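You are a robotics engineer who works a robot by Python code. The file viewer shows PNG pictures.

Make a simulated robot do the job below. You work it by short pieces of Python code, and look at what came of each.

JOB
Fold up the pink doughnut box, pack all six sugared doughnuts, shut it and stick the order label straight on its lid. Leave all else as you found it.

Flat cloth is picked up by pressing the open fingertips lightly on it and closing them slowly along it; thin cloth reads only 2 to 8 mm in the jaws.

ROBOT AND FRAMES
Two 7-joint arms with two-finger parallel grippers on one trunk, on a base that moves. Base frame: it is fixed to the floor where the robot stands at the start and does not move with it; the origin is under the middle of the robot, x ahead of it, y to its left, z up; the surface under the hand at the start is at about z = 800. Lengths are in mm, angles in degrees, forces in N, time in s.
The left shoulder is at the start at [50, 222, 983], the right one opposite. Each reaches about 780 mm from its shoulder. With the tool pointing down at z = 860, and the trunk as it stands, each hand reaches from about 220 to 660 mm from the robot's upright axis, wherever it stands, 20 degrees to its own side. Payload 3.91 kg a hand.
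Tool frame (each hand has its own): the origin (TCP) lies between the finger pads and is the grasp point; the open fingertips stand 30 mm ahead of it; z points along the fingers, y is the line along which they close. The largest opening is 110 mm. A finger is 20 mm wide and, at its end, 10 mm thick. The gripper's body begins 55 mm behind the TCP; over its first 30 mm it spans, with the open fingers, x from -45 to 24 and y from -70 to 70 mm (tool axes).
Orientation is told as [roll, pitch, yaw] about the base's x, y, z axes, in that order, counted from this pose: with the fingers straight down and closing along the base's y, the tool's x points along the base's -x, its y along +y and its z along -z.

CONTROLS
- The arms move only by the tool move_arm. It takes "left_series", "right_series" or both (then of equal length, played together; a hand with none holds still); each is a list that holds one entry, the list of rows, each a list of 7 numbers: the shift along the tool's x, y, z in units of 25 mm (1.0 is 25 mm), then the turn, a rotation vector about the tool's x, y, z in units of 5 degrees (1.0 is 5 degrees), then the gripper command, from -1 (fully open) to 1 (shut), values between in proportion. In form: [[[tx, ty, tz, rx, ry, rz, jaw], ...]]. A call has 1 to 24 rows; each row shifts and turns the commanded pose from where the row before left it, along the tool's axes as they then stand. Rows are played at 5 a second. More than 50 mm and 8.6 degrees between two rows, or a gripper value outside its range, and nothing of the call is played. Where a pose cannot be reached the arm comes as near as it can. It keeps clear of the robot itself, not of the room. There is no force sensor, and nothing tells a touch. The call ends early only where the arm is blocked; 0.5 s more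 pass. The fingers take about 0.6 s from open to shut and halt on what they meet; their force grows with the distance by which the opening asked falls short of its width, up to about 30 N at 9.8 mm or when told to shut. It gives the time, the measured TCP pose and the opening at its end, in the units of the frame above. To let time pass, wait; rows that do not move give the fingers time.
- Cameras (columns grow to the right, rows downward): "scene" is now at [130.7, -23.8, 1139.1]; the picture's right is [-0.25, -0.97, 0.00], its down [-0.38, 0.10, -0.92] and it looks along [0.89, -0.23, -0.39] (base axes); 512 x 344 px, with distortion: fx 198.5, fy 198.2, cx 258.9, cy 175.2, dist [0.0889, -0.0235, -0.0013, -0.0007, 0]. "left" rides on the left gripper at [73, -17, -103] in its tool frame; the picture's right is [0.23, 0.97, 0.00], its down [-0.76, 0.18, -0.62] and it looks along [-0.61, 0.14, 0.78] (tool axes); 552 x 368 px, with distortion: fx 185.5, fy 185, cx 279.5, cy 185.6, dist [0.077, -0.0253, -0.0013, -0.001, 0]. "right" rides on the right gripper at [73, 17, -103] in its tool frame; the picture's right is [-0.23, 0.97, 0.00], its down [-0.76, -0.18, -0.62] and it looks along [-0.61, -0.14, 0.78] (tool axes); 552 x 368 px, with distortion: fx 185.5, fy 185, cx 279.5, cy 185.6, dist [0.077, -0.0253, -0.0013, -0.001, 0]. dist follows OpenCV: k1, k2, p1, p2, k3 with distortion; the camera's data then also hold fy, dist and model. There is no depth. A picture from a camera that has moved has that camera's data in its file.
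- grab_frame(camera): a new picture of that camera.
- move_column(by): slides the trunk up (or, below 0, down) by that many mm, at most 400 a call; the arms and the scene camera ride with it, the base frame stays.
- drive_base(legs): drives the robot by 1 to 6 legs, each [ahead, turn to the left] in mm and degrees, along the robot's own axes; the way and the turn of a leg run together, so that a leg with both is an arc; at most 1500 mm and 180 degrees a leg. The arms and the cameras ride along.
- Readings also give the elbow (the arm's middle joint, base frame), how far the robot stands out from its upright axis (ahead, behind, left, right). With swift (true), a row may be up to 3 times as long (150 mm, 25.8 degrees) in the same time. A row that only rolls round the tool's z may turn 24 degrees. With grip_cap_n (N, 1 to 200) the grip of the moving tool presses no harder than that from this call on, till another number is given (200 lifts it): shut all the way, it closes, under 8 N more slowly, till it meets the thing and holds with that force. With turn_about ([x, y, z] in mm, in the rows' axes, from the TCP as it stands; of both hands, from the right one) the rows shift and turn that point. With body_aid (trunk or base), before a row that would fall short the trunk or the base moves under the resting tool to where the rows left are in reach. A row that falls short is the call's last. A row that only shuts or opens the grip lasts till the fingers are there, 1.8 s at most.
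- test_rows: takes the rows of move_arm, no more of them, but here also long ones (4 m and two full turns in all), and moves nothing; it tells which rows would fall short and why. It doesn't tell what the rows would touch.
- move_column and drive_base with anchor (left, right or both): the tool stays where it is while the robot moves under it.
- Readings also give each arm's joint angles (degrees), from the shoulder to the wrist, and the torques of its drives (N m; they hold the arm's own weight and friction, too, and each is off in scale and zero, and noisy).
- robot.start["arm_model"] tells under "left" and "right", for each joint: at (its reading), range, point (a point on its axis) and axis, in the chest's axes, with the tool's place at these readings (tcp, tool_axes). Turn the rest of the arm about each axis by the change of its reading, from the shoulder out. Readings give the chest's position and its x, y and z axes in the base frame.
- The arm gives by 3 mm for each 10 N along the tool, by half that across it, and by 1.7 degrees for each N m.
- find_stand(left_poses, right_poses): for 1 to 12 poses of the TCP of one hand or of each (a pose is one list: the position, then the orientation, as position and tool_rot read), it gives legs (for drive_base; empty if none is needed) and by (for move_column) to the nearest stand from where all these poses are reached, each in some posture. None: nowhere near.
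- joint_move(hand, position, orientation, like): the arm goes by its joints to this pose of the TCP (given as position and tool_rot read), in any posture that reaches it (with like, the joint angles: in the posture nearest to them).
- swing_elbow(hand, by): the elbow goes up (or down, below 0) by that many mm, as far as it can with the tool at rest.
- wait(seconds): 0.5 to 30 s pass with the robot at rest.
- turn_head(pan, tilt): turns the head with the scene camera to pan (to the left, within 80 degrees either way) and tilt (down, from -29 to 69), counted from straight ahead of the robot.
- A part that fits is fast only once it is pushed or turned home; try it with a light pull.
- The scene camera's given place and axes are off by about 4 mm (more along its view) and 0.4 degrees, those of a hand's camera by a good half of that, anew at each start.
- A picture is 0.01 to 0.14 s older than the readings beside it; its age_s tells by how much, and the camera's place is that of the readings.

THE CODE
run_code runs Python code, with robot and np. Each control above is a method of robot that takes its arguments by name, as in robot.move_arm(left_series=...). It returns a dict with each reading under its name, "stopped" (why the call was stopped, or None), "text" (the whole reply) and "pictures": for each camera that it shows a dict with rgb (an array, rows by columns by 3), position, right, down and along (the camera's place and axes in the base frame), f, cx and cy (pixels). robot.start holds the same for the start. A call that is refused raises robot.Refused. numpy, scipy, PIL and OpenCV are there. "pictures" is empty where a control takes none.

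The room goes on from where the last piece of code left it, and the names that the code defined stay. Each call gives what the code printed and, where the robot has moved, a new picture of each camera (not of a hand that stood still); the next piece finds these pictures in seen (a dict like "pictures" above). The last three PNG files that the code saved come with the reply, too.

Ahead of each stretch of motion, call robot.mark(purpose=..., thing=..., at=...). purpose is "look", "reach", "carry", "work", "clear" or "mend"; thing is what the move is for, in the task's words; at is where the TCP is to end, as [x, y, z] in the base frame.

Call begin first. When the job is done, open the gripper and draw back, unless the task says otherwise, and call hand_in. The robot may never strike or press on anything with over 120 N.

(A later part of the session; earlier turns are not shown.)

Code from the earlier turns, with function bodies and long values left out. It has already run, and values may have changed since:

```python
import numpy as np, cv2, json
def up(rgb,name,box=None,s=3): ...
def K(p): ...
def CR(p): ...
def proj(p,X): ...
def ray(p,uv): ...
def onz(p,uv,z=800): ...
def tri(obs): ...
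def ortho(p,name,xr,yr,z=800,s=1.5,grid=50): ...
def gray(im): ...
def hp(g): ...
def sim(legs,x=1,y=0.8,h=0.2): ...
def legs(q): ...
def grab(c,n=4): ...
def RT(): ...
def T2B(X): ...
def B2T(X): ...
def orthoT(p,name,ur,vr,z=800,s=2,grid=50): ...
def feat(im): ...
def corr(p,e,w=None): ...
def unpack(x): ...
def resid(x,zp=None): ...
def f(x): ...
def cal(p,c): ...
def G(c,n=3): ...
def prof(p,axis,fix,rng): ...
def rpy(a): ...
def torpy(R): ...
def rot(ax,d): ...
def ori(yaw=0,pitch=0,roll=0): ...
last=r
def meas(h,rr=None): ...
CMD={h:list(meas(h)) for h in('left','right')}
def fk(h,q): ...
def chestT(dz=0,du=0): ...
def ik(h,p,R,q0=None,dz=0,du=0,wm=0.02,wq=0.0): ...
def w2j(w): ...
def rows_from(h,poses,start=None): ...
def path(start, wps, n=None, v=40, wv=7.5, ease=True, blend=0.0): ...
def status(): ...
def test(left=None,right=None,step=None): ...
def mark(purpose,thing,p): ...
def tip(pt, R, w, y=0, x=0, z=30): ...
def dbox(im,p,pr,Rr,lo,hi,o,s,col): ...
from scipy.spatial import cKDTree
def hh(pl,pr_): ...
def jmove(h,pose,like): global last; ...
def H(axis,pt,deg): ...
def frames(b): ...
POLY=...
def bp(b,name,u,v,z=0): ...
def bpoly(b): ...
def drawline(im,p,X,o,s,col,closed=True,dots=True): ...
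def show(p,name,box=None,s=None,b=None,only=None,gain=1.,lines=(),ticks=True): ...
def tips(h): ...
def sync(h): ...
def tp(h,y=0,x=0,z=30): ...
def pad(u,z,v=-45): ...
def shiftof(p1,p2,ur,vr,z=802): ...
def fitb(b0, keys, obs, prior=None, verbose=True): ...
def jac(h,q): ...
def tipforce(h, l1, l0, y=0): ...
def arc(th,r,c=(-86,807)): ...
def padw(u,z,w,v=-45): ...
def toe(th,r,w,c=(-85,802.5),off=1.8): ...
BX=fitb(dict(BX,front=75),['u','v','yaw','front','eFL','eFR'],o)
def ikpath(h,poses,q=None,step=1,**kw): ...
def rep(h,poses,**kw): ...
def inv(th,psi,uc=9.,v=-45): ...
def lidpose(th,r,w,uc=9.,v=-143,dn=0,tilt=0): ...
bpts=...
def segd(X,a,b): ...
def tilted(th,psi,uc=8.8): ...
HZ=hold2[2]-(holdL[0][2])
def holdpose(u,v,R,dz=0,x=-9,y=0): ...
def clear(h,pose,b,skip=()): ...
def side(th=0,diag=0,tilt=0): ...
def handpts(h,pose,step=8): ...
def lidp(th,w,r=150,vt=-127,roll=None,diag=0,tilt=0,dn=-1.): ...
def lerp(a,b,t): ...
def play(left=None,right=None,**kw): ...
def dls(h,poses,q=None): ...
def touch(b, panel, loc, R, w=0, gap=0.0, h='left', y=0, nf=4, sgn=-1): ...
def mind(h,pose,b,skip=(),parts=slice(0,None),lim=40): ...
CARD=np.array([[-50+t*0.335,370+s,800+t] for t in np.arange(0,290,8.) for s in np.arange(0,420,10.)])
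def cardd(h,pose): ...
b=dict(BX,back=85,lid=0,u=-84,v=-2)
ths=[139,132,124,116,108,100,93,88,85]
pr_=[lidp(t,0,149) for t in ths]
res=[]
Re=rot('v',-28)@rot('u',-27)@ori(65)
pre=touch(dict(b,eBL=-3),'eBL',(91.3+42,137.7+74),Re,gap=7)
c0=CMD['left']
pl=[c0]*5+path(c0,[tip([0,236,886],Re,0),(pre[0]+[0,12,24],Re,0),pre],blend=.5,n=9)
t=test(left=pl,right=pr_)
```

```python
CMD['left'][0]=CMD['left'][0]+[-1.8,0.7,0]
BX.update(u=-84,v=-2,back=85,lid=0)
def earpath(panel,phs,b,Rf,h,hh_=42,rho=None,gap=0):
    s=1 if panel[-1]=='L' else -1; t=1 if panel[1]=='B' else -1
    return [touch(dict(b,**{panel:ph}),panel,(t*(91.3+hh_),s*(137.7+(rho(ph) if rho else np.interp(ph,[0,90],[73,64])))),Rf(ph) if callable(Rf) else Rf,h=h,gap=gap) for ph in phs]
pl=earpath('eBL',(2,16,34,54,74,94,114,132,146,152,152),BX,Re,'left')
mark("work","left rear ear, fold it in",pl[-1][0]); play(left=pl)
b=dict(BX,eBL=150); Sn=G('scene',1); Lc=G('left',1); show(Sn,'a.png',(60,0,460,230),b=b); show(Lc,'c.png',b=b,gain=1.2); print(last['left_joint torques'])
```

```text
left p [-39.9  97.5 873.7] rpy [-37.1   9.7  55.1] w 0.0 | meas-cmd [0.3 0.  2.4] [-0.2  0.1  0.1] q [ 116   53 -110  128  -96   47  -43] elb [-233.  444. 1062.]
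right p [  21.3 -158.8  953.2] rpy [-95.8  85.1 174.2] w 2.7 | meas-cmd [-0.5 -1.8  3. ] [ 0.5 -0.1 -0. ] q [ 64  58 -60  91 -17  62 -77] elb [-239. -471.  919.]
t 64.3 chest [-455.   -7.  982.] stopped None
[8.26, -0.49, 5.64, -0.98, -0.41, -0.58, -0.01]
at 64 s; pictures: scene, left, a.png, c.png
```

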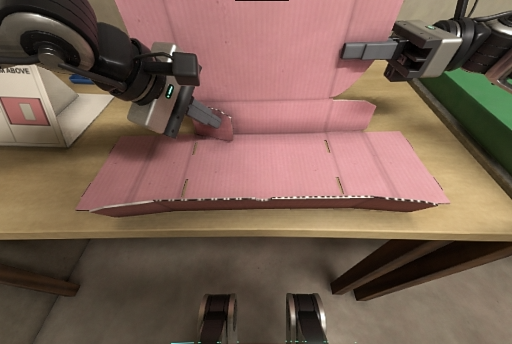

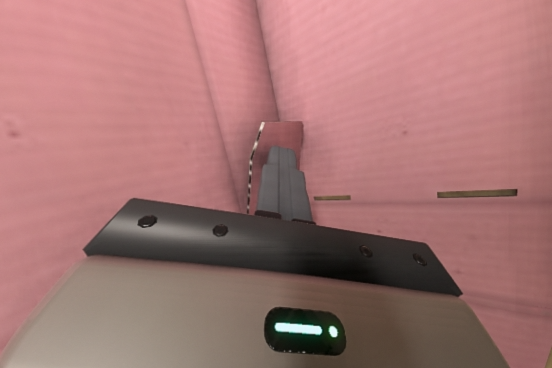

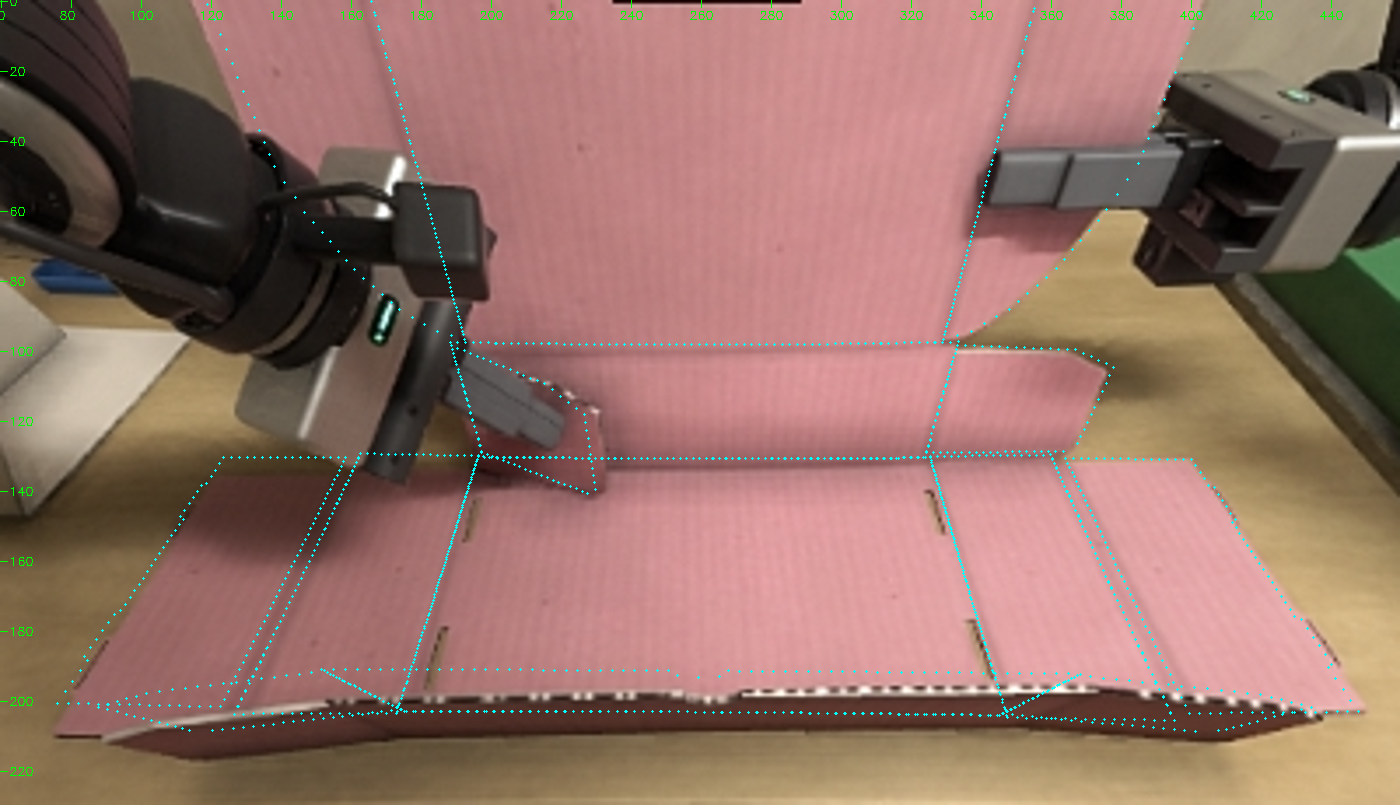

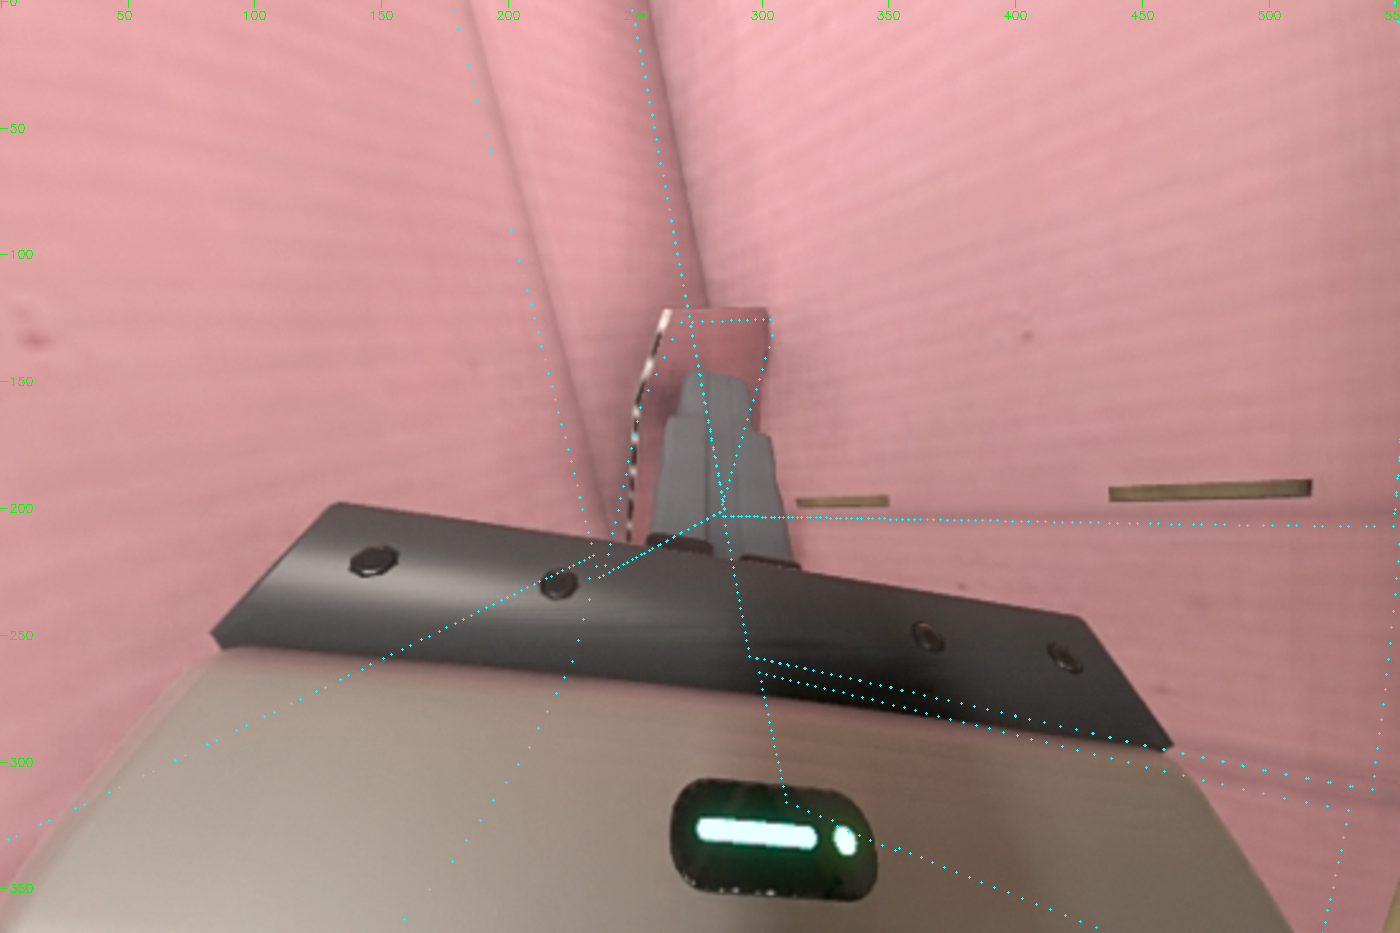

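```python
o=[(Sn,'iL',(-86.5,292.3),(75.2,210.1)),(Sn,'iR',(-86.5,-292.3),(449.8,202.9)),(Sn,'iR',(86.5,-292.3),(400.4,130.6)),(Sn,'iL',(86.5,292.3),(121.2,135.5)),
(Sn,'front',(-164.5,137.7),(152.4,200.4)),(Sn,'front',(-164.5,-137.7),(374.6,196.4)),(Sn,'back',(164.3,-137.7),(332.4,99.4)),(Sn,'eBL',(148,225.2),(230.5,117)),(Sn,'eFL',(-148,225.2),(89,211.5))]
BX=fitb(dict(BX,eBL=150),['u','v','yaw','front','back','eBL','eFL'],o)
BX.update(eBL=77)
Rf=rot('v',2)@rot('u',-24)@ori(65)
pre=touch(BX,'eFL',(-91.3-44,137.7+70),Rf,gap=7)
back=earpath('eBL',(140,120,98),BX,Re,'left',gap=1)
R_mid=lerp((np.zeros(3),Re,0),(np.zeros(3),Rf,0),.5)[1]
pl=back[:2]+path(back[1],[(back[2][0]+[0,6,4],Re,0),tip([-85,190,862],R_mid,0),tip([-190,222,885],Rf,0),(pre[0]+[-4,6,14],Rf,0),pre],blend=.6)
print([min(mind('left',p,BX,lim=200,skip=['eBL']).items(),key=lambda a:a[1]) for p in pl],(pre[0]+Rf[:,2]*30).round())
for q,pt in dls('left',pl[2::3]+[pre]): print(q.round(),pt[3].round(),pt[5].round())
t=test(left=pl)
```

```text
{'u': -91.4, 'v': -5.0, 'yaw': 1.6, 'front': 70.0, 'back': 84.9, 'eBL': 159.3, 'eFL': -5.7} res [-1.4 -1.   1.2 -0.5 -0.4 -0.2 -0.6 -0.4  0.6 -0.   0.3  0.1  1.4 -1.2  0.2  0.2 -2.2 -0.1]
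[('back', 36), ('base', 40), ('base', 42), ('oL', 45), ('oL', 49), ('oL', 54), ('oL', 62), ('eFL', 49), ('eFL', 27), ('eFL', 5), ('eFL', 9), ('eFL', 3)] [-238.  195.  831.]
[ 120.   66. -112.  136.  -93.   50.  -49.] [-288.  482. 1043.] [-155.  227. 1025.]
[ 124.   74. -111.  128.  -69.   67.  -67.] [-326.  499. 1032.] [-135.  284. 1057.]
[ 131.   86. -108.  136.  -55.   86.  -62.] [-376.  512. 1005.] [-186.  307. 1079.]
[ 128.   92. -112.  149.  -62.   80.  -57.] [-399.  514.  982.] [-231.  285. 1032.]
[ 128.   92. -112.  149.  -62.   80.  -57.] [-399.  514.  982.] [-231.  285. 1032.]
left hand would fall short: row 11, 12 (row 11: joint 4 at its end (1 is at the shoulder); short by 19.0 mm and 0.0 degrees; the last pose is in reach with the trunk moved by -100.0 mm; with body_aid the robot looks for a place from which the rows are in reach)
at 64 s; pictures: scene
```

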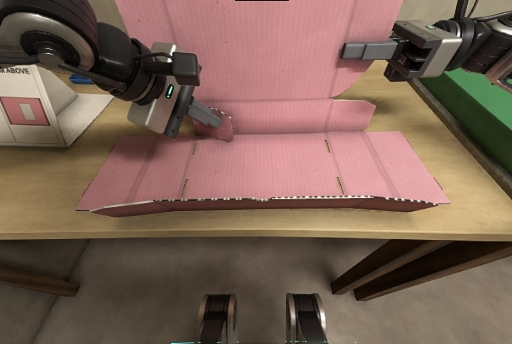

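```python
b0=dict(BX); BX.update(u=-53,v=-4,yaw=1.0)
c1=CMD['right']; r2=(c1[0]+[36,0,-1.0],c1[1],0)
pre=touch(BX,'eFL',(-91.3-48,137.7+70),Rf,gap=9)
pl=back[:2]+path(back[1],[(back[2][0]+[0,6,4],Re,0),tip([-75,195,866],R_mid,0),tip([-150,222,890],Rf,0),(pre[0]+[-4,8,26],Rf,0),pre],blend=.5,n=11)
pr_=[c1]*2+[(c1[0]+[0,0,3],c1[1],0)]+[(c1[0]+[x,0,4],c1[1],0) for x in (6,16,28,36)]+[(c1[0]+[36,0,1],c1[1],0),r2]
print([min(mind('left',p,BX,lim=200,skip=['eBL']).items(),key=lambda a:a[1]) for p in pl[4:]],(pre[0]+Rf[:,2]*30).round())
t=test(left=pl,right=pr_)
if 'every row' in t['text']:
    mark("reach","left front ear",pre[0]); play(left=pl,right=pr_)
    Sn=G('scene'); Lc=G('left'); show(Sn,'a.png',(60,0,460,230),b=BX); show(Lc,'c.png',b=BX,gain=1.2)
```

```text
[('eFL', 48), ('oL', 54), ('oL', 61), ('eFL', 51), ('eFL', 36), ('eFL', 23), ('eFL', 7), ('eFL', 12), ('eFL', 6)] [-199.  198.  835.]
every row is in reach
left p [-198.1  210.8  865.2] rpy [-8.8 22.7 63.7] w 0.0 | meas-cmd [0.  0.7 2.9] [-0.2  0.   0. ] q [ 120   85 -106  141  -63   78  -60] elb [-374.  509. 1003.]
right p [  56.1 -159.4  951.9] rpy [-94.8  85.6 174.9] w 2.7 | meas-cmd [-1.7 -2.4  2.7] [ 0.4 -0.6 -0.3] q [ 67  52 -61  80 -19  66 -77] elb [-214. -448.  915.]
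t 68.1 chest [-454.   -8.  984.] stopped None
at 68 s; pictures: scene, right, left, a.png, c.png
```

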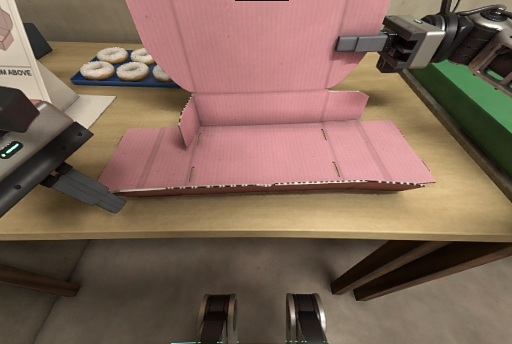

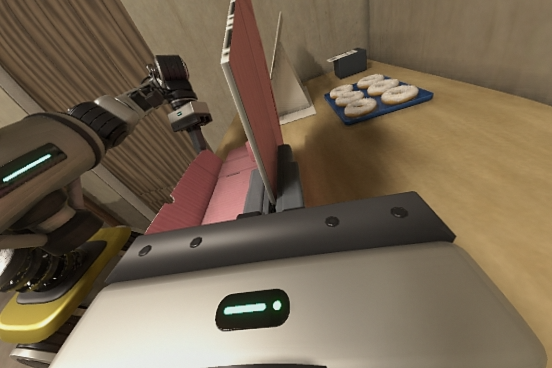

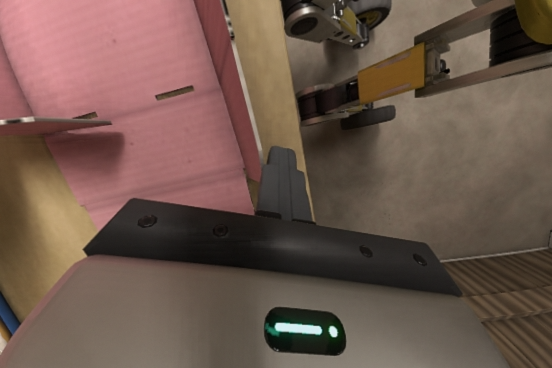

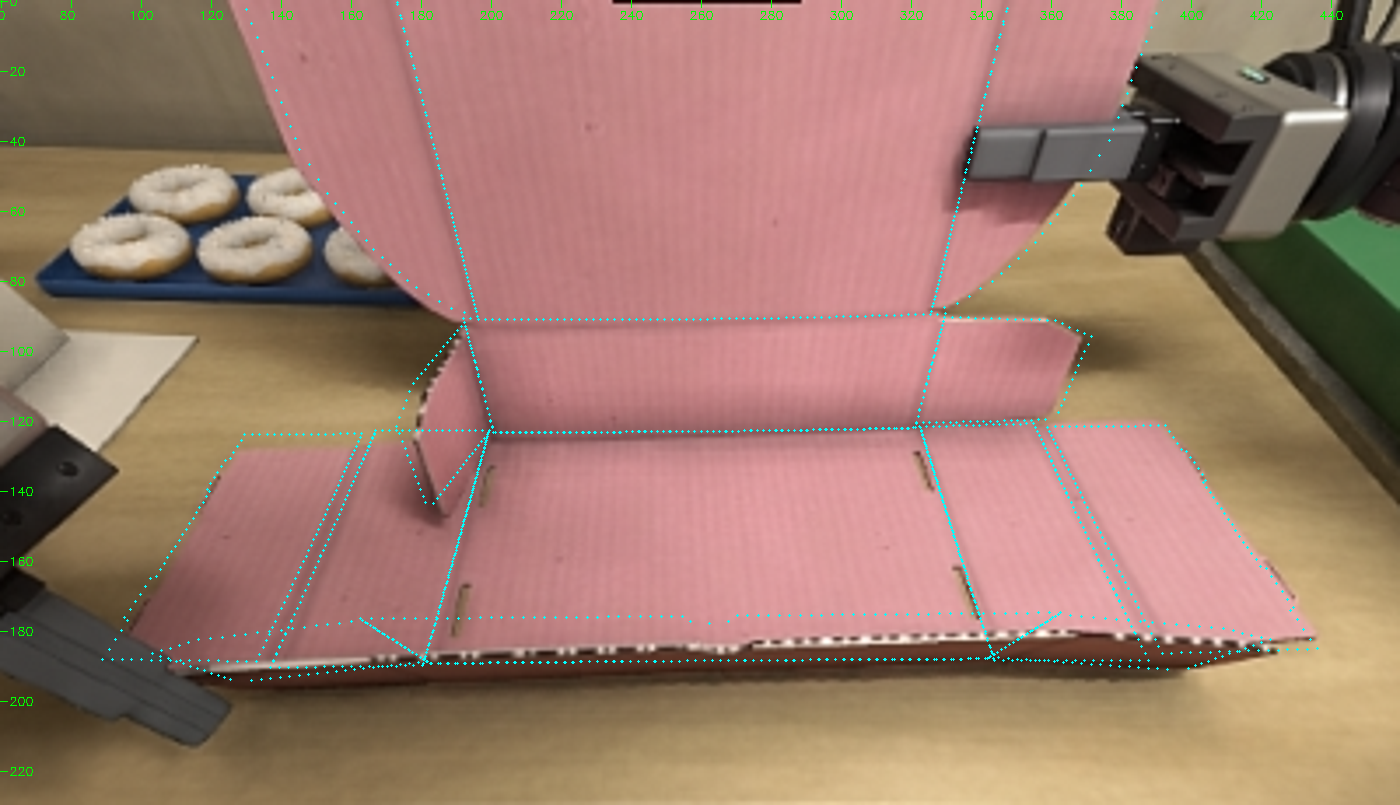

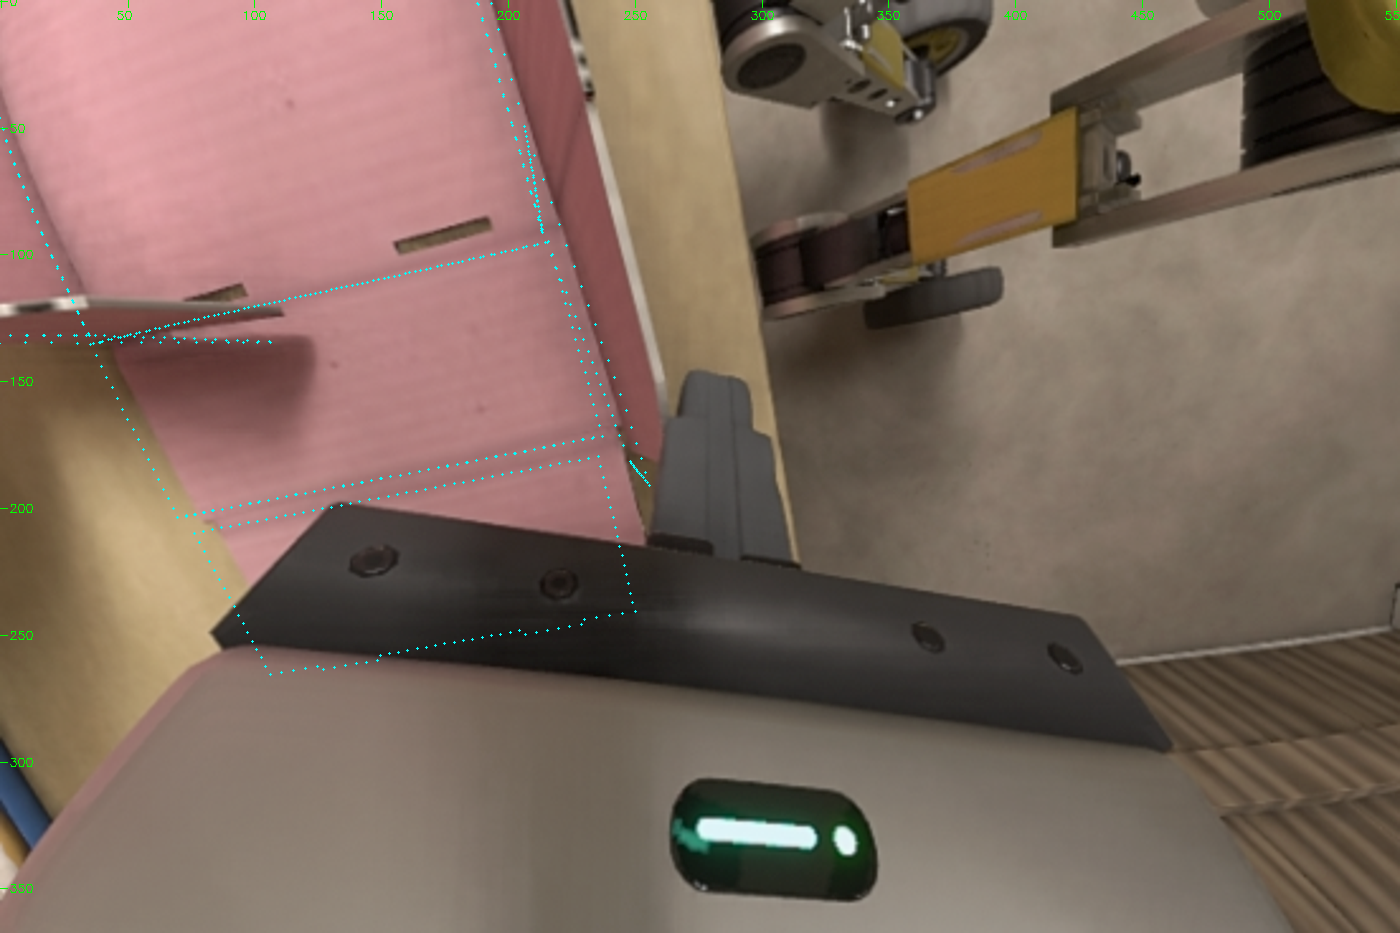

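```python
o=[(Sn,'iR',(-86.5,-292.3),(435.8,181.5)),(Sn,'iR',(86.5,-292.3),(393.2,121.2)),(Sn,'iL',(86.5,292.3),(126.4,128.4)),
(Sn,'front',(-164.5,137.7),(165.8,188)),(Sn,'front',(-164.5,-137.7),(366.6,180.6)),(Sn,'front',(-154,0),(266.9,185.5)),(Sn,'eFR',(-148,-225.2),(424.5,185.3)),
(Lc,'base',(-66.5,135),(192.7,87.4)),(Lc,'base',(-30,135),(156,97.7)),(Lc,'eBL',(97,224),(110.7,122.5)),(Sn,'eBL',(148,225.2),(179,124)),(Sn,'back',(164.3,-137.7),(329.5,90.5)),
(Lc,'front',(-164.5,11),(232,36)),(Lc,'eFL',(-158.5,201),(261.5,152))]
BX=fitb(BX,['u','v','yaw','front','back','eBL','eFL','eFR'],o)
```

```text
{'u': -56.1, 'v': -5.5, 'yaw': 2.7, 'front': 62.2, 'back': 83.9, 'eBL': 82.4, 'eFL': 0.3, 'eFR': -4.1} res [     0.7      0.7     -2.2     -1.6      0.5     -1.3     -1.8     -0.3      0.7      0.5     -1.1     -0.3      0.9     -0.1      0.       0.6     -0.5
      0.1      0.7     -0.8     -2.2     -0.5     -1.      -1.8 -10232.  -10036.      -0.2     -1. ]
at 68 s; pictures: none, as the robot has not moved
```

```python
BX.update(eBL=81,eFL=-5)
def fpath(panel,phs,Rf,h,wall,tab,hh_=46):
    s=1 if panel[-1]=='L' else -1; t=1 if panel[1]=='B' else -1
    return [touch(dict(BX,**{panel:ph,wall:np.interp(ph,*tab)}),panel,(t*(91.3+hh_),s*(137.7+np.interp(ph,[0,90],[68,62]))),Rf(ph) if callable(Rf) else Rf,h=h) for ph in phs]
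FT=([0,20,60,90,130,160],[74,84,80,72,61,58])
Rf2=rot('v',-6)@rot('u',-18)@ori(65)
Rfun=lambda ph: lerp((np.zeros(3),Rf,0),(np.zeros(3),Rf2,0),np.clip((ph-20)/90,0,1))[1]
phs=(0,14,32,52,72,92,112,132,148,158,158)
pl=fpath('eFL',phs,Rfun,'left','front',FT)
print([(tuple((p[0]+p[1][:,2]*30).round().astype(int).tolist()),mind('left',p,dict(BX,eFL=ph,front=np.interp(ph,*FT)),skip=['eFL'],lim=25)) for p,ph in zip(pl,phs)])
t=test(left=pl)
if 'every row' in t['text']:
    mark("work","left front ear, fold it in",pl[-1][0]); play(left=pl)
    b=dict(BX,eFL=158,front=58); Sn=G('scene',1); Lc=G('left',1); show(Sn,'a.png',(60,0,460,230),b=b); show(Lc,'c.png',b=b,gain=1.2)
```

```text
[((-189, 194, 841), {}), ((-162, 196, 848), {}), ((-138, 191, 851), {}), ((-122, 180, 855), {}), ((-112, 163, 860), {}), ((-110, 141, 866), {}), ((-116, 116, 870), {}), ((-128, 96, 869), {}), ((-138, 83, 864), {}), ((-145, 76, 860), {'front': 24}), ((-145, 76, 860), {'front': 24})]
every row is in reach
left p [-147.2   84.1  890.8] rpy [-13.1  13.5  62.7] w 0.0 | meas-cmd [ 1.2 -0.7  2.2] [0.2 0.2 0.2] q [ 126   46 -107  133  -68   63  -34] elb [-231.  423. 1106.]
right p [  56.2 -158.1  953.3] rpy [-94.1  85.4 175.7] w 2.7 | meas-cmd [-1.6 -1.1  4.1] [ 0.3 -0.4 -0.2] q [ 67  52 -61  80 -19  66 -77] elb [-214. -448.  916.]
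t 70.8 chest [-455.   -7.  983.] stopped None
at 71 s; pictures: scene, left, a.png, c.png
```

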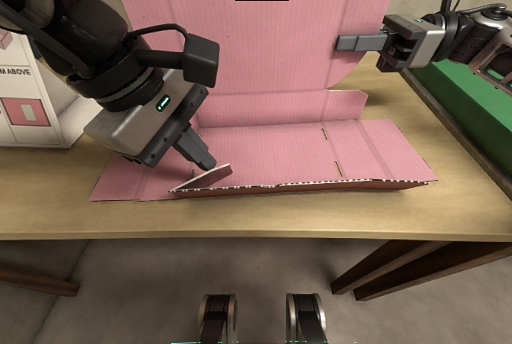

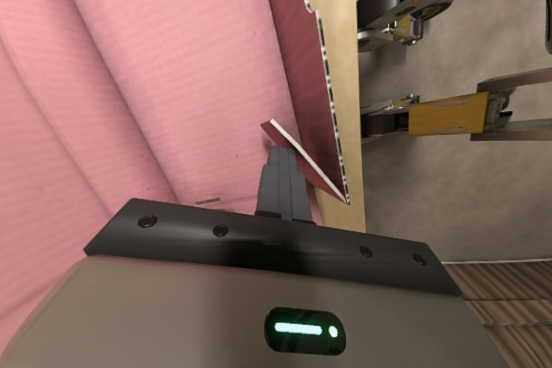

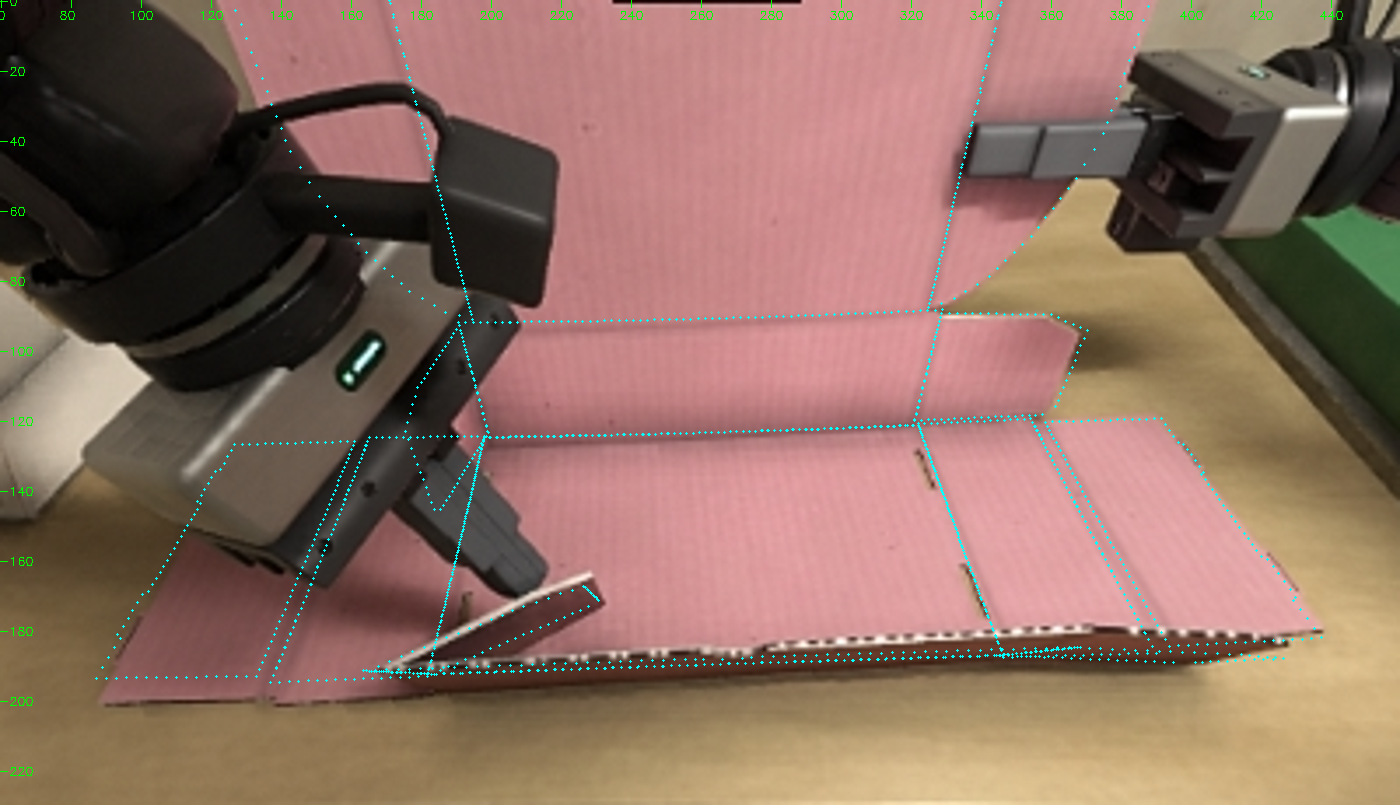

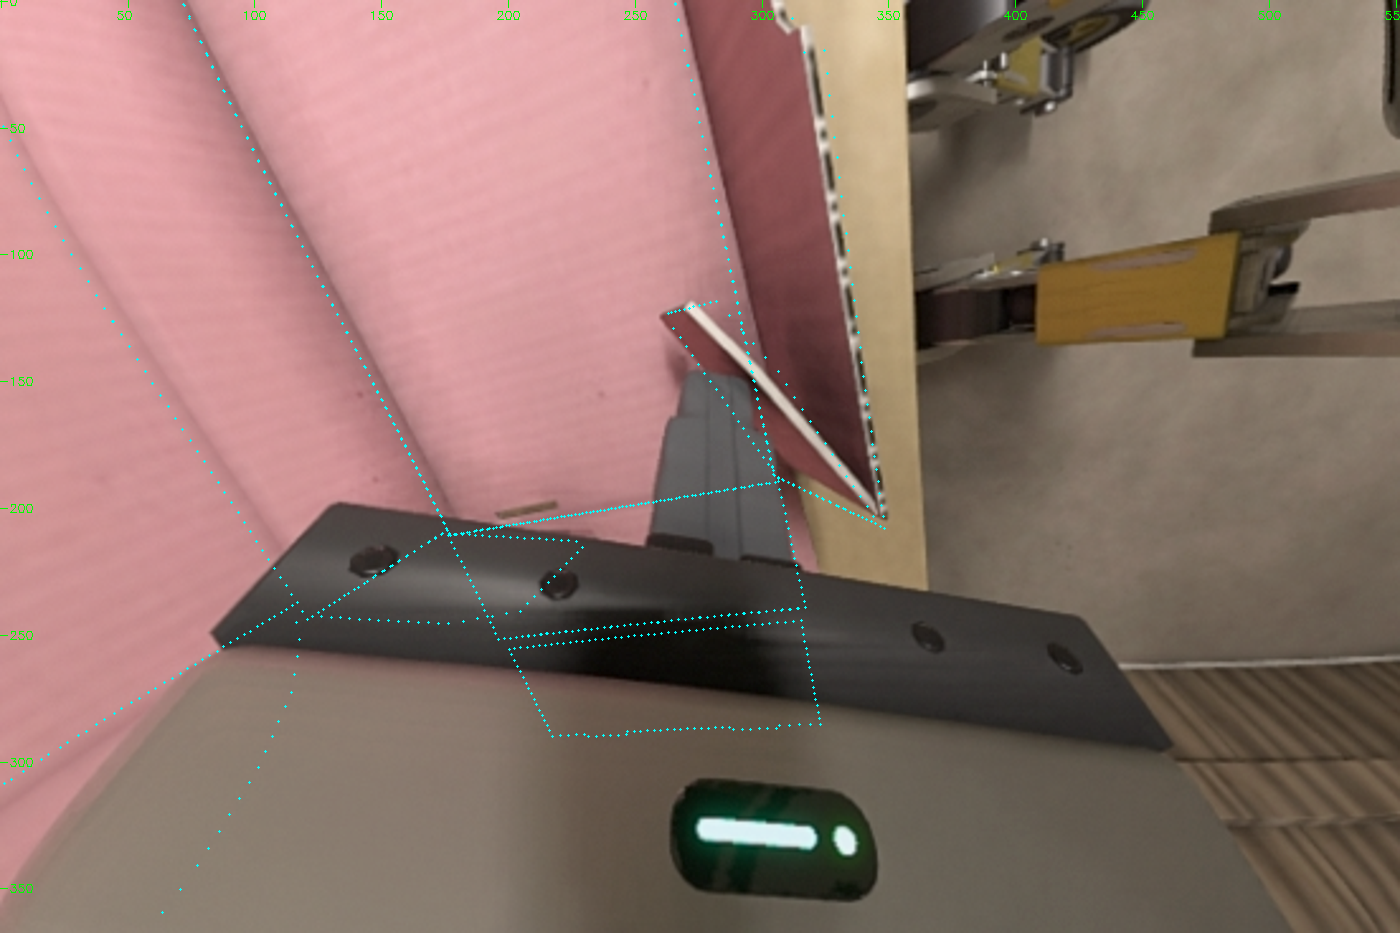

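```python
BX.update(u=-58,v=-6,yaw=3.6,front=70,eFL=75)
Rh3=rot('u',-26)@ori(92)
h4=tip([-58,22,801.5+HZ],Rh3,0,x=-9); h4=(h4[0]+[0,0,0.8],Rh3,0)
c0=CMD['left']
pl=path(c0,[(c0[0]+[22,6,10],c0[1],0),(h4[0]+[-25,15,55],lerp(c0,h4,.7)[1],0),(h4[0]+[0,0,14],Rh3,0)],blend=.5)+[(h4[0]+[0,0,5],Rh3,0),h4]
print([min(mind('left',p,BX,lim=200,skip=['eFL','base']).items(),key=lambda a:a[1]) for p in pl],mind('left',h4,BX))
mark("reach","box floor, to hold it down",h4[0]); play(left=pl,quiet=True)
UC=34.+5
def lidq(th,w,r=149.5,vt=-127): return lidp(th,w,r,vt,dn=-w/2+0.) if w>0 else lidp(th,0,r,vt)
c1=CMD['right']
def about(pose,axis,pt,deg,w=None):
    R=rot(axis,deg); pt=np.array(pt,float); return (R@(pose[0]-pt)+pt,R@pose[1],pose[2] if w is None else w)
hp_=[42,0,802]
pr_=[about((c1[0]+[0,0,1.5],c1[1],0),'v',hp_,d,w) for d,w in((3,0),(9,0),(15,0),(19,30),(21,60),(21,60))]
mark("clear","lid of the box",pr_[-1][0]); play(right=pr_)
b=dict(BX,back=64); Sn=G('scene',2); Lc=G('left',2); Rc_=G('right',2); show(Sn,'a.png',(60,0,460,230),b=b); show(Lc,'c.png',b=b,gain=1.2); show(Rc_,'b.png',b=b,gain=1.2)
```

```text
[('front', 29), ('front', 45), ('front', 55), ('front', 63), ('eBL', 58), ('lid', 45), ('back', 38), ('back', 37), ('back', 37)] {'base': 1, 'back': 37, 'lid': 37, 'eBL': 39}
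left p [-55.1  26.9 834.2] rpy [ 0.5 26.4 92.3] w 0.0 | meas-cmd [ 2.5 -0.2  4.7] [-0.4 -0.4  0.3] q [ 112   33 -112  110  -65   50  -22] elb [-167.  365. 1076.]
right p [ 108.6 -158.2  935.5] rpy [-90.3  64.3 179.6] w 59.6 | meas-cmd [-1.5 -1.2  0.3] [ 0.1 -0.3 -0.1] q [ 73  42 -66  60 -18  74 -60] elb [-173. -409.  919.]
t 74.5 chest [-456.   -6.  983.] stopped None
at 75 s; pictures: scene, right, left, a.png, c.png, b.png
```

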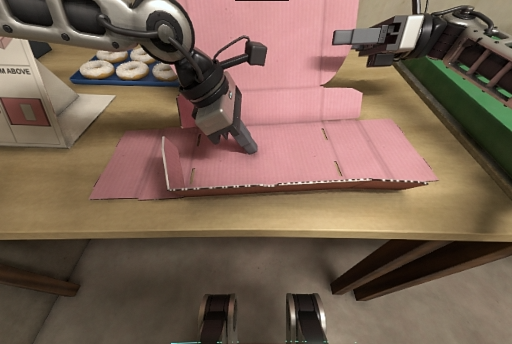

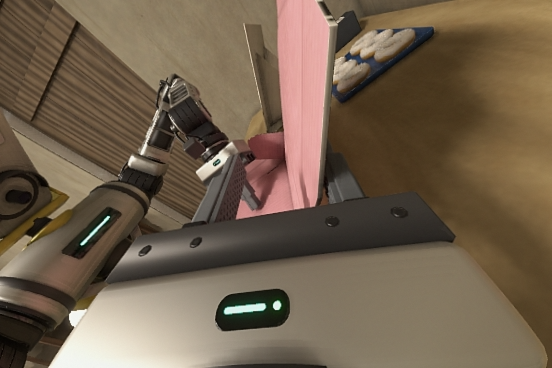

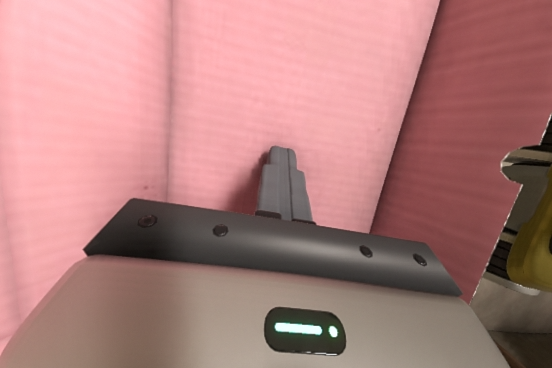

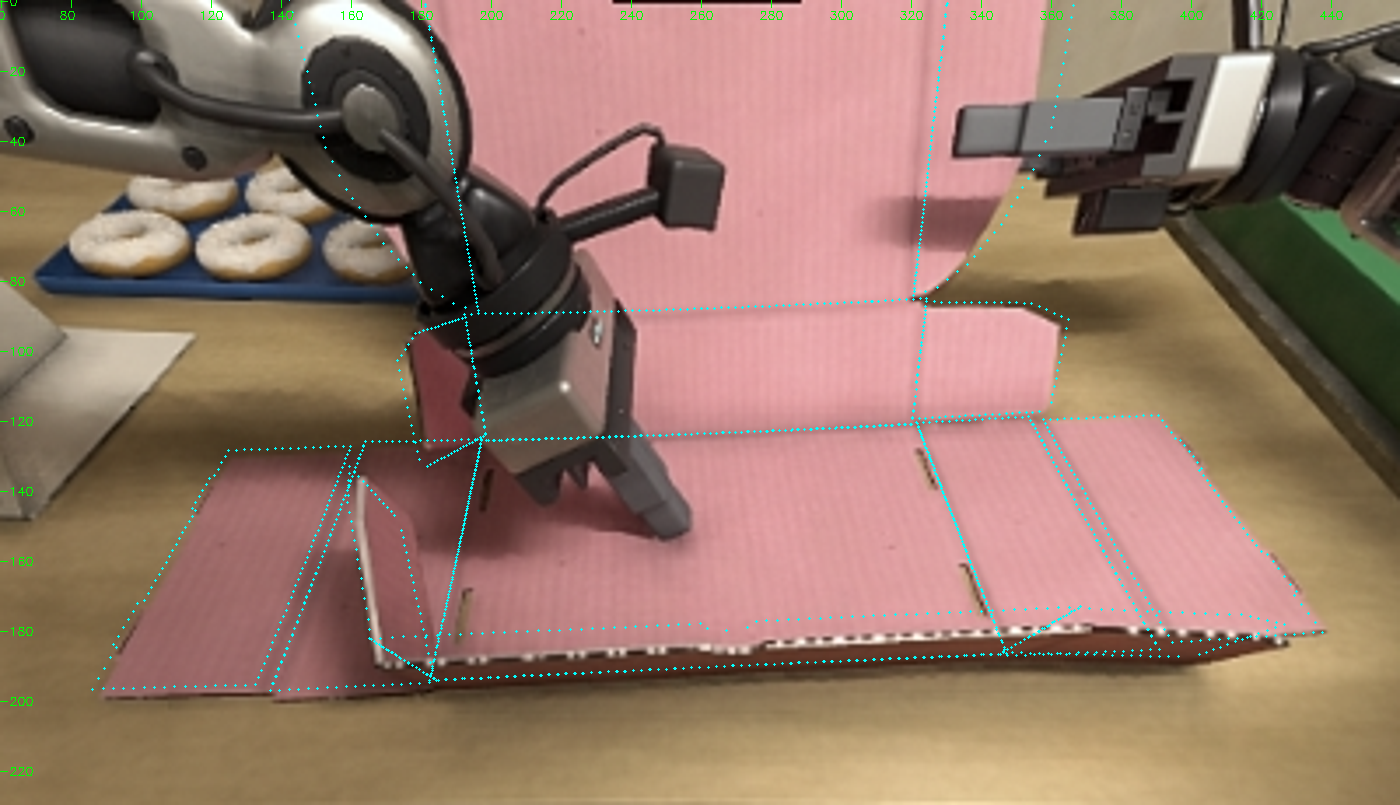

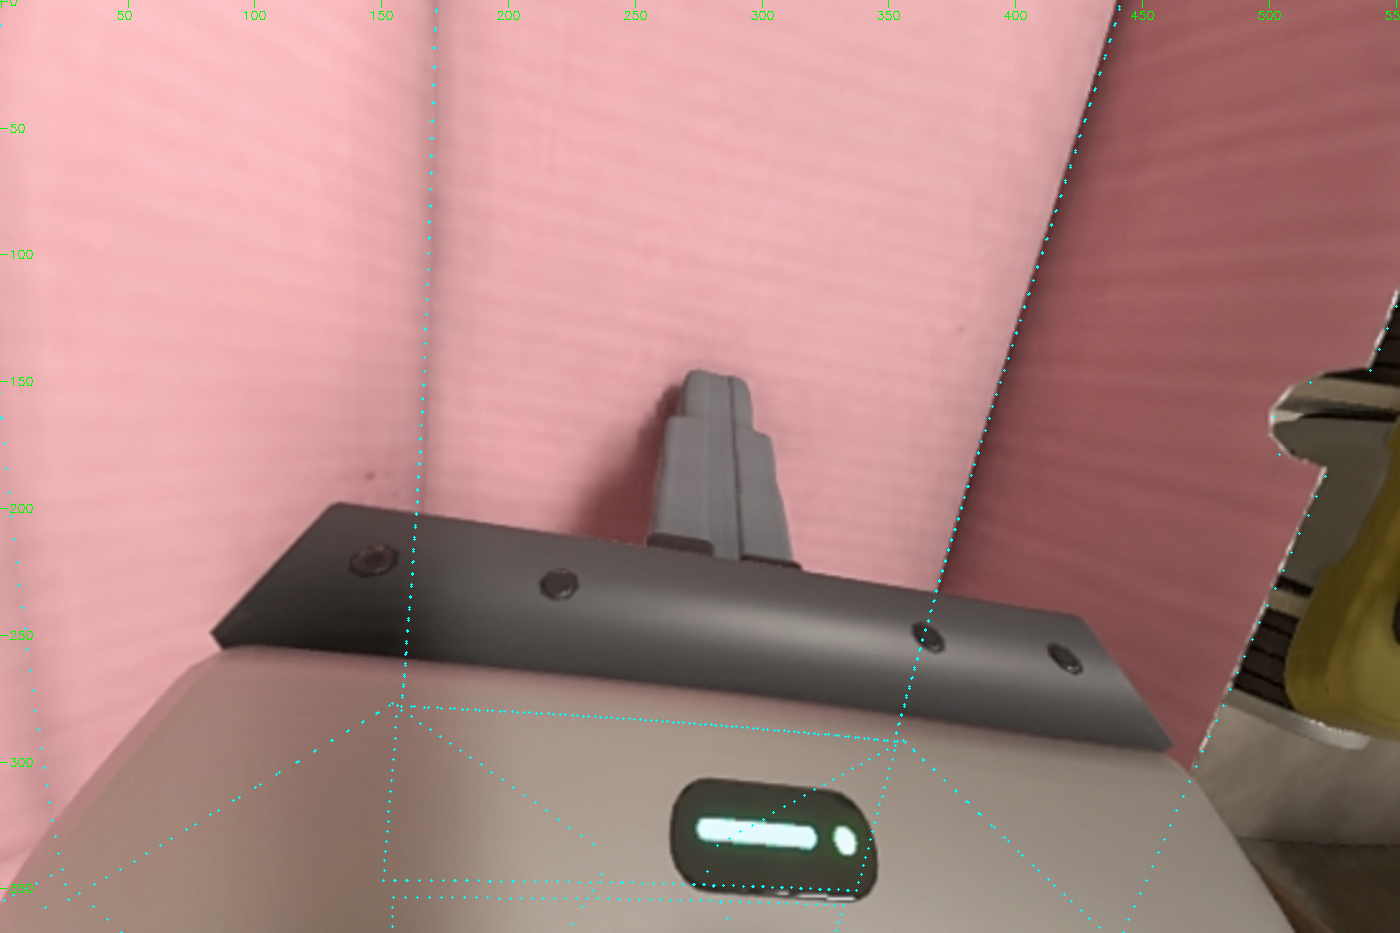

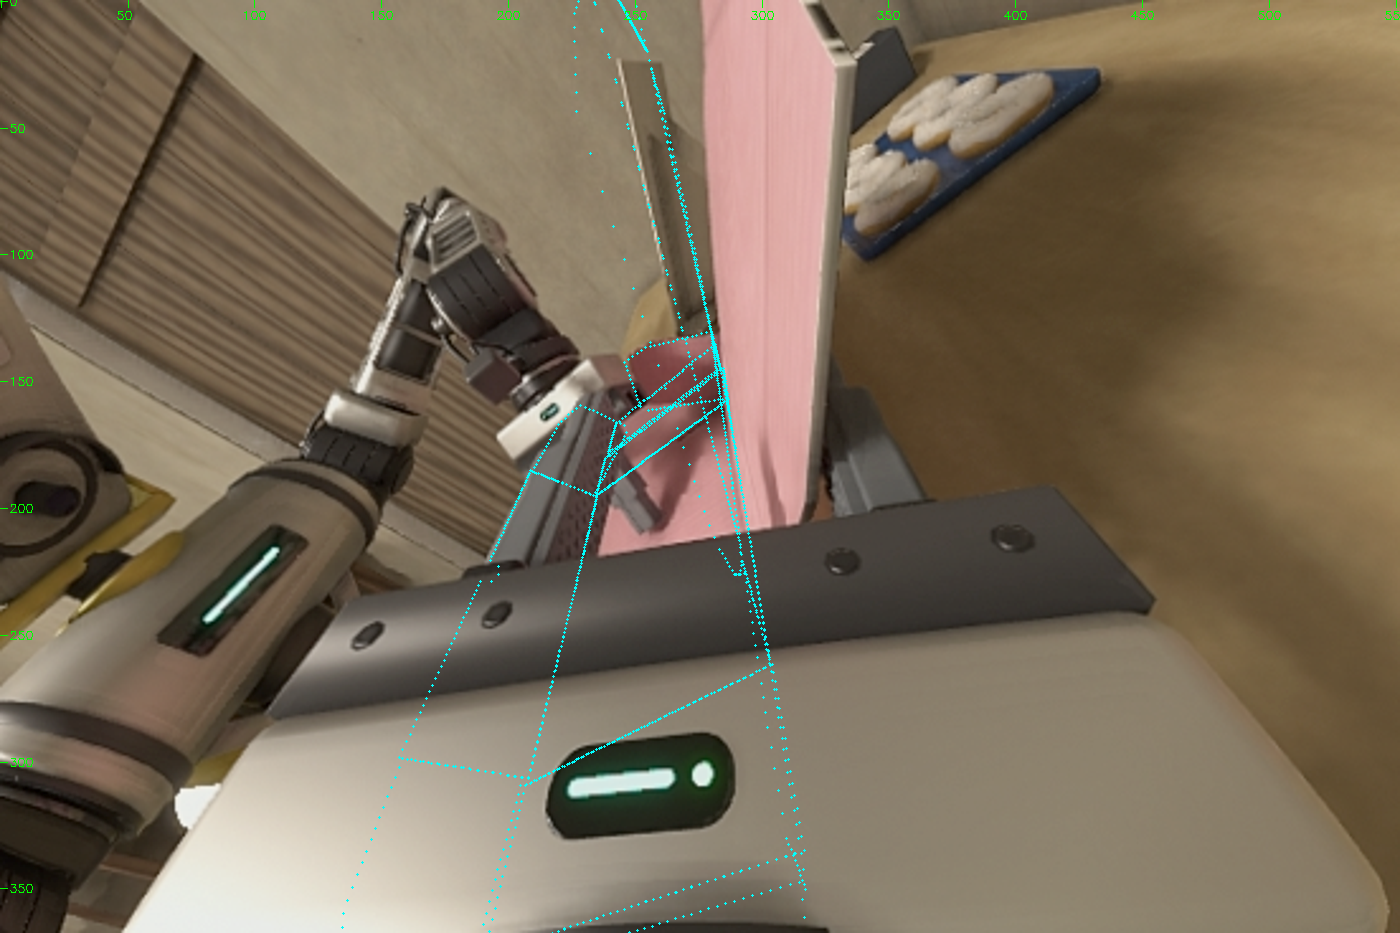

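```python
o=[(Sn,'iR',(-86.5,-292.3),(438.3,179.8)),(Sn,'iR',(86.5,-292.3),(391.5,118.3)),(Sn,'iL',(86.5,292.3),(124.3,129.3)),(Sn,'iL',(-86.5,292.3),(89.5,198.6)),
(Sn,'front',(-164.5,137.7),(167.5,189)),(Sn,'front',(-164.5,-137.7),(371.5,179)),(Sn,'front',(-154,0),(269,185.5)),(Sn,'eFR',(-148,-225.2),(427.5,183.3)),
(Sn,'eFL',(-148,225.2),(162.5,136.3)),(Sn,'eBL',(97,224),(181.5,127.8)),(Sn,'back',(164.3,-137.7),(322.5,86.5)),(Sn,'eBR',(148,-225.2),(362.5,93)),
(Sn,'lid',(164.3,-129.5),(344.5,-129.5),(324,10)),(Sn,'wR',(243,-193.5),(314,-193.5),(357.5,10)),(Rc_,'wR',(314,-193.5),(332,23.5)),(Rc_,'lid',(164.3,129.5),(164.3,-129.5),(290,170))][:-1]
o+=[(Lc,'base',(91.3,-100),(91.3,100),(173,50)),(Lc,'base',(91.3,-100),(91.3,100),(166,195)),(Lc,'base',(-91.3,-100),(-91.3,100),(424,50)),(Lc,'base',(-91.3,-100),(-91.3,100),(373,230)),(Lc,'front',(-164.5,11),(521,184))]
BX=fitb(dict(BX,back=55),['u','v','yaw','front','back','lid','wR','eBL','eFL','eFR','eBR'],o,prior=dict(wR=3,lid=5))
print(mind('right',meas('right'),BX,parts=slice(0,4)))
print(last['right_joint torques'])
show(Rc_,'b.png',(180,0,400,230),b=BX,gain=1.3)
```

```text
{'u': -59.2, 'v': -7.6, 'yaw': 4.0, 'front': 63.5, 'back': 57.3, 'lid': -3.0, 'wR': -0.3, 'eBL': 83.3, 'eFL': 80.2, 'eFR': -5.0, 'eBR': -2.9} res [ 0.3  0.  -0.7 -0.4  0.5 -0.1 -3.1 -0.6 -1.5  0.3 -0.1 -0.2  0.2 -0.5  1.7 -0.1 -0.2 -2.8 -0.  -0.4  0.8 -1.5 -0.1 -2.  -0.1 -0.  -0.  -0.3 -0.7  0.4  1.9
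 -1.1  8.1  0.4]
{'lid': 10, 'wR': 6}
[12.47, 2.71, 4.33, 0.85, 0.72, -0.13, 0.0]
at 75 s; pictures: b.png
```

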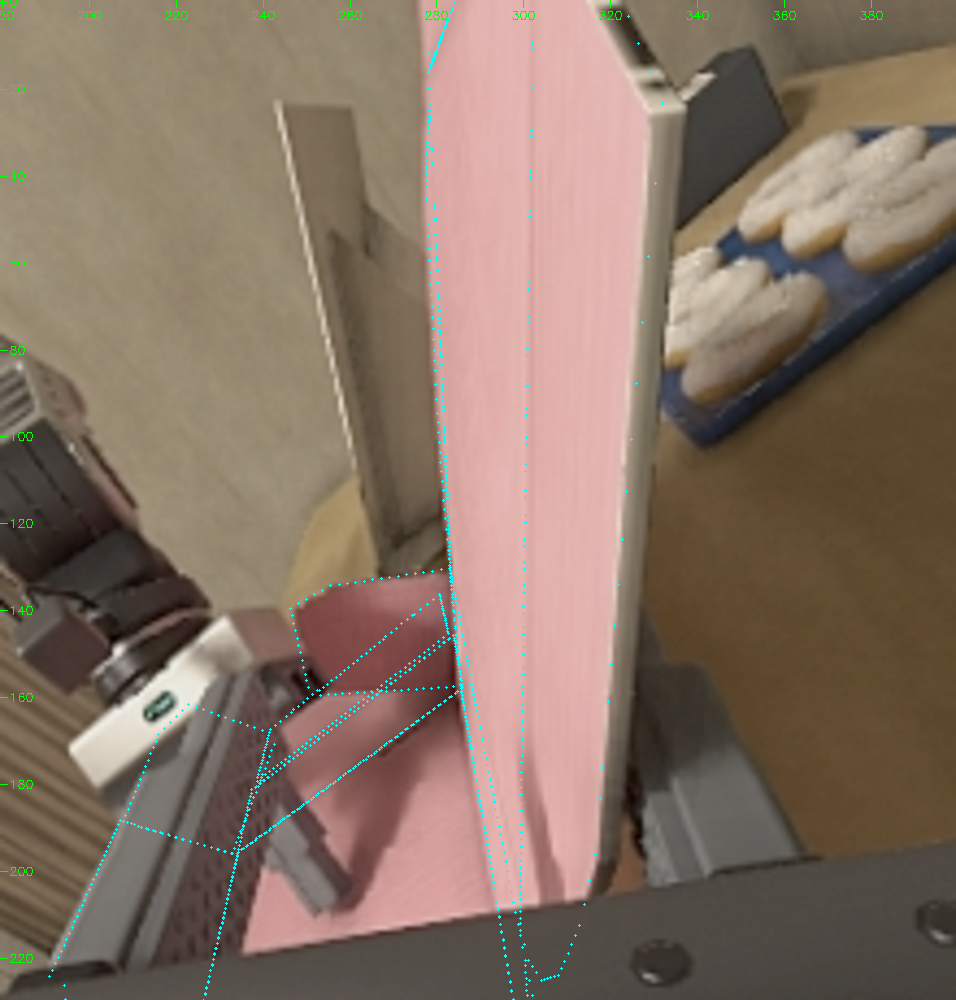

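```python
BX.update(wR=0,wL=0)
BT=([0,20,60,90,130,160],[59,70,70,60,50,46])
res=[]
for yaw in (-85,-65,-40):
  for tl in (0,8,16):
    for ln in (30,40):
        R_=rot('v',-tl)@rot('u',ln)@ori(yaw); m=[]
        for ph,gap,rho,wa in ((-3,7,72,57),(20,0,70,72),(45,0,66,74),(150,0,62,50)):
            bb=dict(BX,eBR=ph,back=wa); p=touch(bb,'eBR',(91.3+44,-137.7-rho),R_,gap=gap,h='right'); T_=cKDTree(np.vstack(handpts('right',p))); B_=bpts(bb,only=['wR','lid','oR','iR'])
            m.append(round(min(T_.query(X)[0].min() for X in B_.values())))
        m.append(round(hh(CMD['left'],p))); res.append((min(m),yaw,tl,ln,m))
for a in sorted(res)[::-1][:5]: print(a)
```

```text
(36, -85, 16, 30, [36, 36, 45, 36, 53])
(36, -85, 8, 40, [45, 36, 44, 36, 85])
(35, -40, 16, 40, [39, 37, 44, 35, 77])
(35, -65, 8, 40, [35, 35, 44, 35, 83])
(35, -65, 0, 40, [39, 36, 37, 35, 89])
at 75 s; pictures: none, as the robot has not moved
```

```python
Rr=rot('v',-6)@rot('u',38)@ori(-70)
pre=touch(BX,'eBR',(91.3+44,-137.7-72),Rr,gap=8,h='right')
c1=CMD['right']
wa=(c1[0]+[0,-78,6],c1[1],60); wb=(pre[0]+[6,-26,14],lerp(c1,pre,.8)[1],0)
pr_=path(c1,[wa],n=3,ease=False)+path(wa,[wb,pre],blend=.5)
print([min(mind('right',p,BX,lim=200).items(),key=lambda a:a[1]) for p in pr_])
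for q,pt in dls('right',pr_[1::3]+[pre]): print(q.round(),pt[3].round(),pt[5].round())
phs=(0,14,32,52,72,92,112,132,148,158,158)
pe=fpath('eBR',phs,Rr,'right','back',BT,44)
print([tuple((p[0]+p[1][:,2]*30).round().astype(int).tolist()) for p in [pre]+pe],[round(hh(CMD['left'],p)) for p in pe[-4:]])
t=test(right=pr_+pe)
```

```text
[('wR', 7), ('wR', 5), ('wR', 18), ('wR', 18), ('wR', 19), ('wR', 23), ('wR', 28), ('eBR', 27), ('eBR', 16), ('eBR', 13), ('eBR', 14), ('eBR', 19), ('eBR', 14), ('eBR', 9), ('eBR', 7)]
[ 74.  43. -66.  53. -18.  83. -61.] [-178. -415.  928.] [ 110. -399.  939.]
[ 77.  42. -67.  44. -23.  91. -67.] [-172. -410.  938.] [ 117. -426.  948.]
[ 81.  41. -71.  42. -35.  94. -81.] [-164. -403.  952.] [ 124. -418.  965.]
[ 83.  43. -76.  50. -47.  89. -92.] [-170. -412.  960.] [ 118. -399.  977.]
[ 85.  47. -80.  66. -59.  77. -94.] [-182. -427.  966.] [  96. -349.  986.]
[ 85.  47. -80.  68. -62.  76. -93.] [-183. -428.  967.] [  91. -339.  987.]
[(109, -204, 814), (98, -203, 823), (68, -207, 841), (40, -203, 851), (20, -190, 858), (9, -170, 866), (11, -149, 872), (16, -126, 874), (28, -104, 869), (39, -90, 861), (45, -84, 856), (45, -84, 856)] [95, 81, 74, 74]
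every row is in reach
at 75 s; pictures: scene
```

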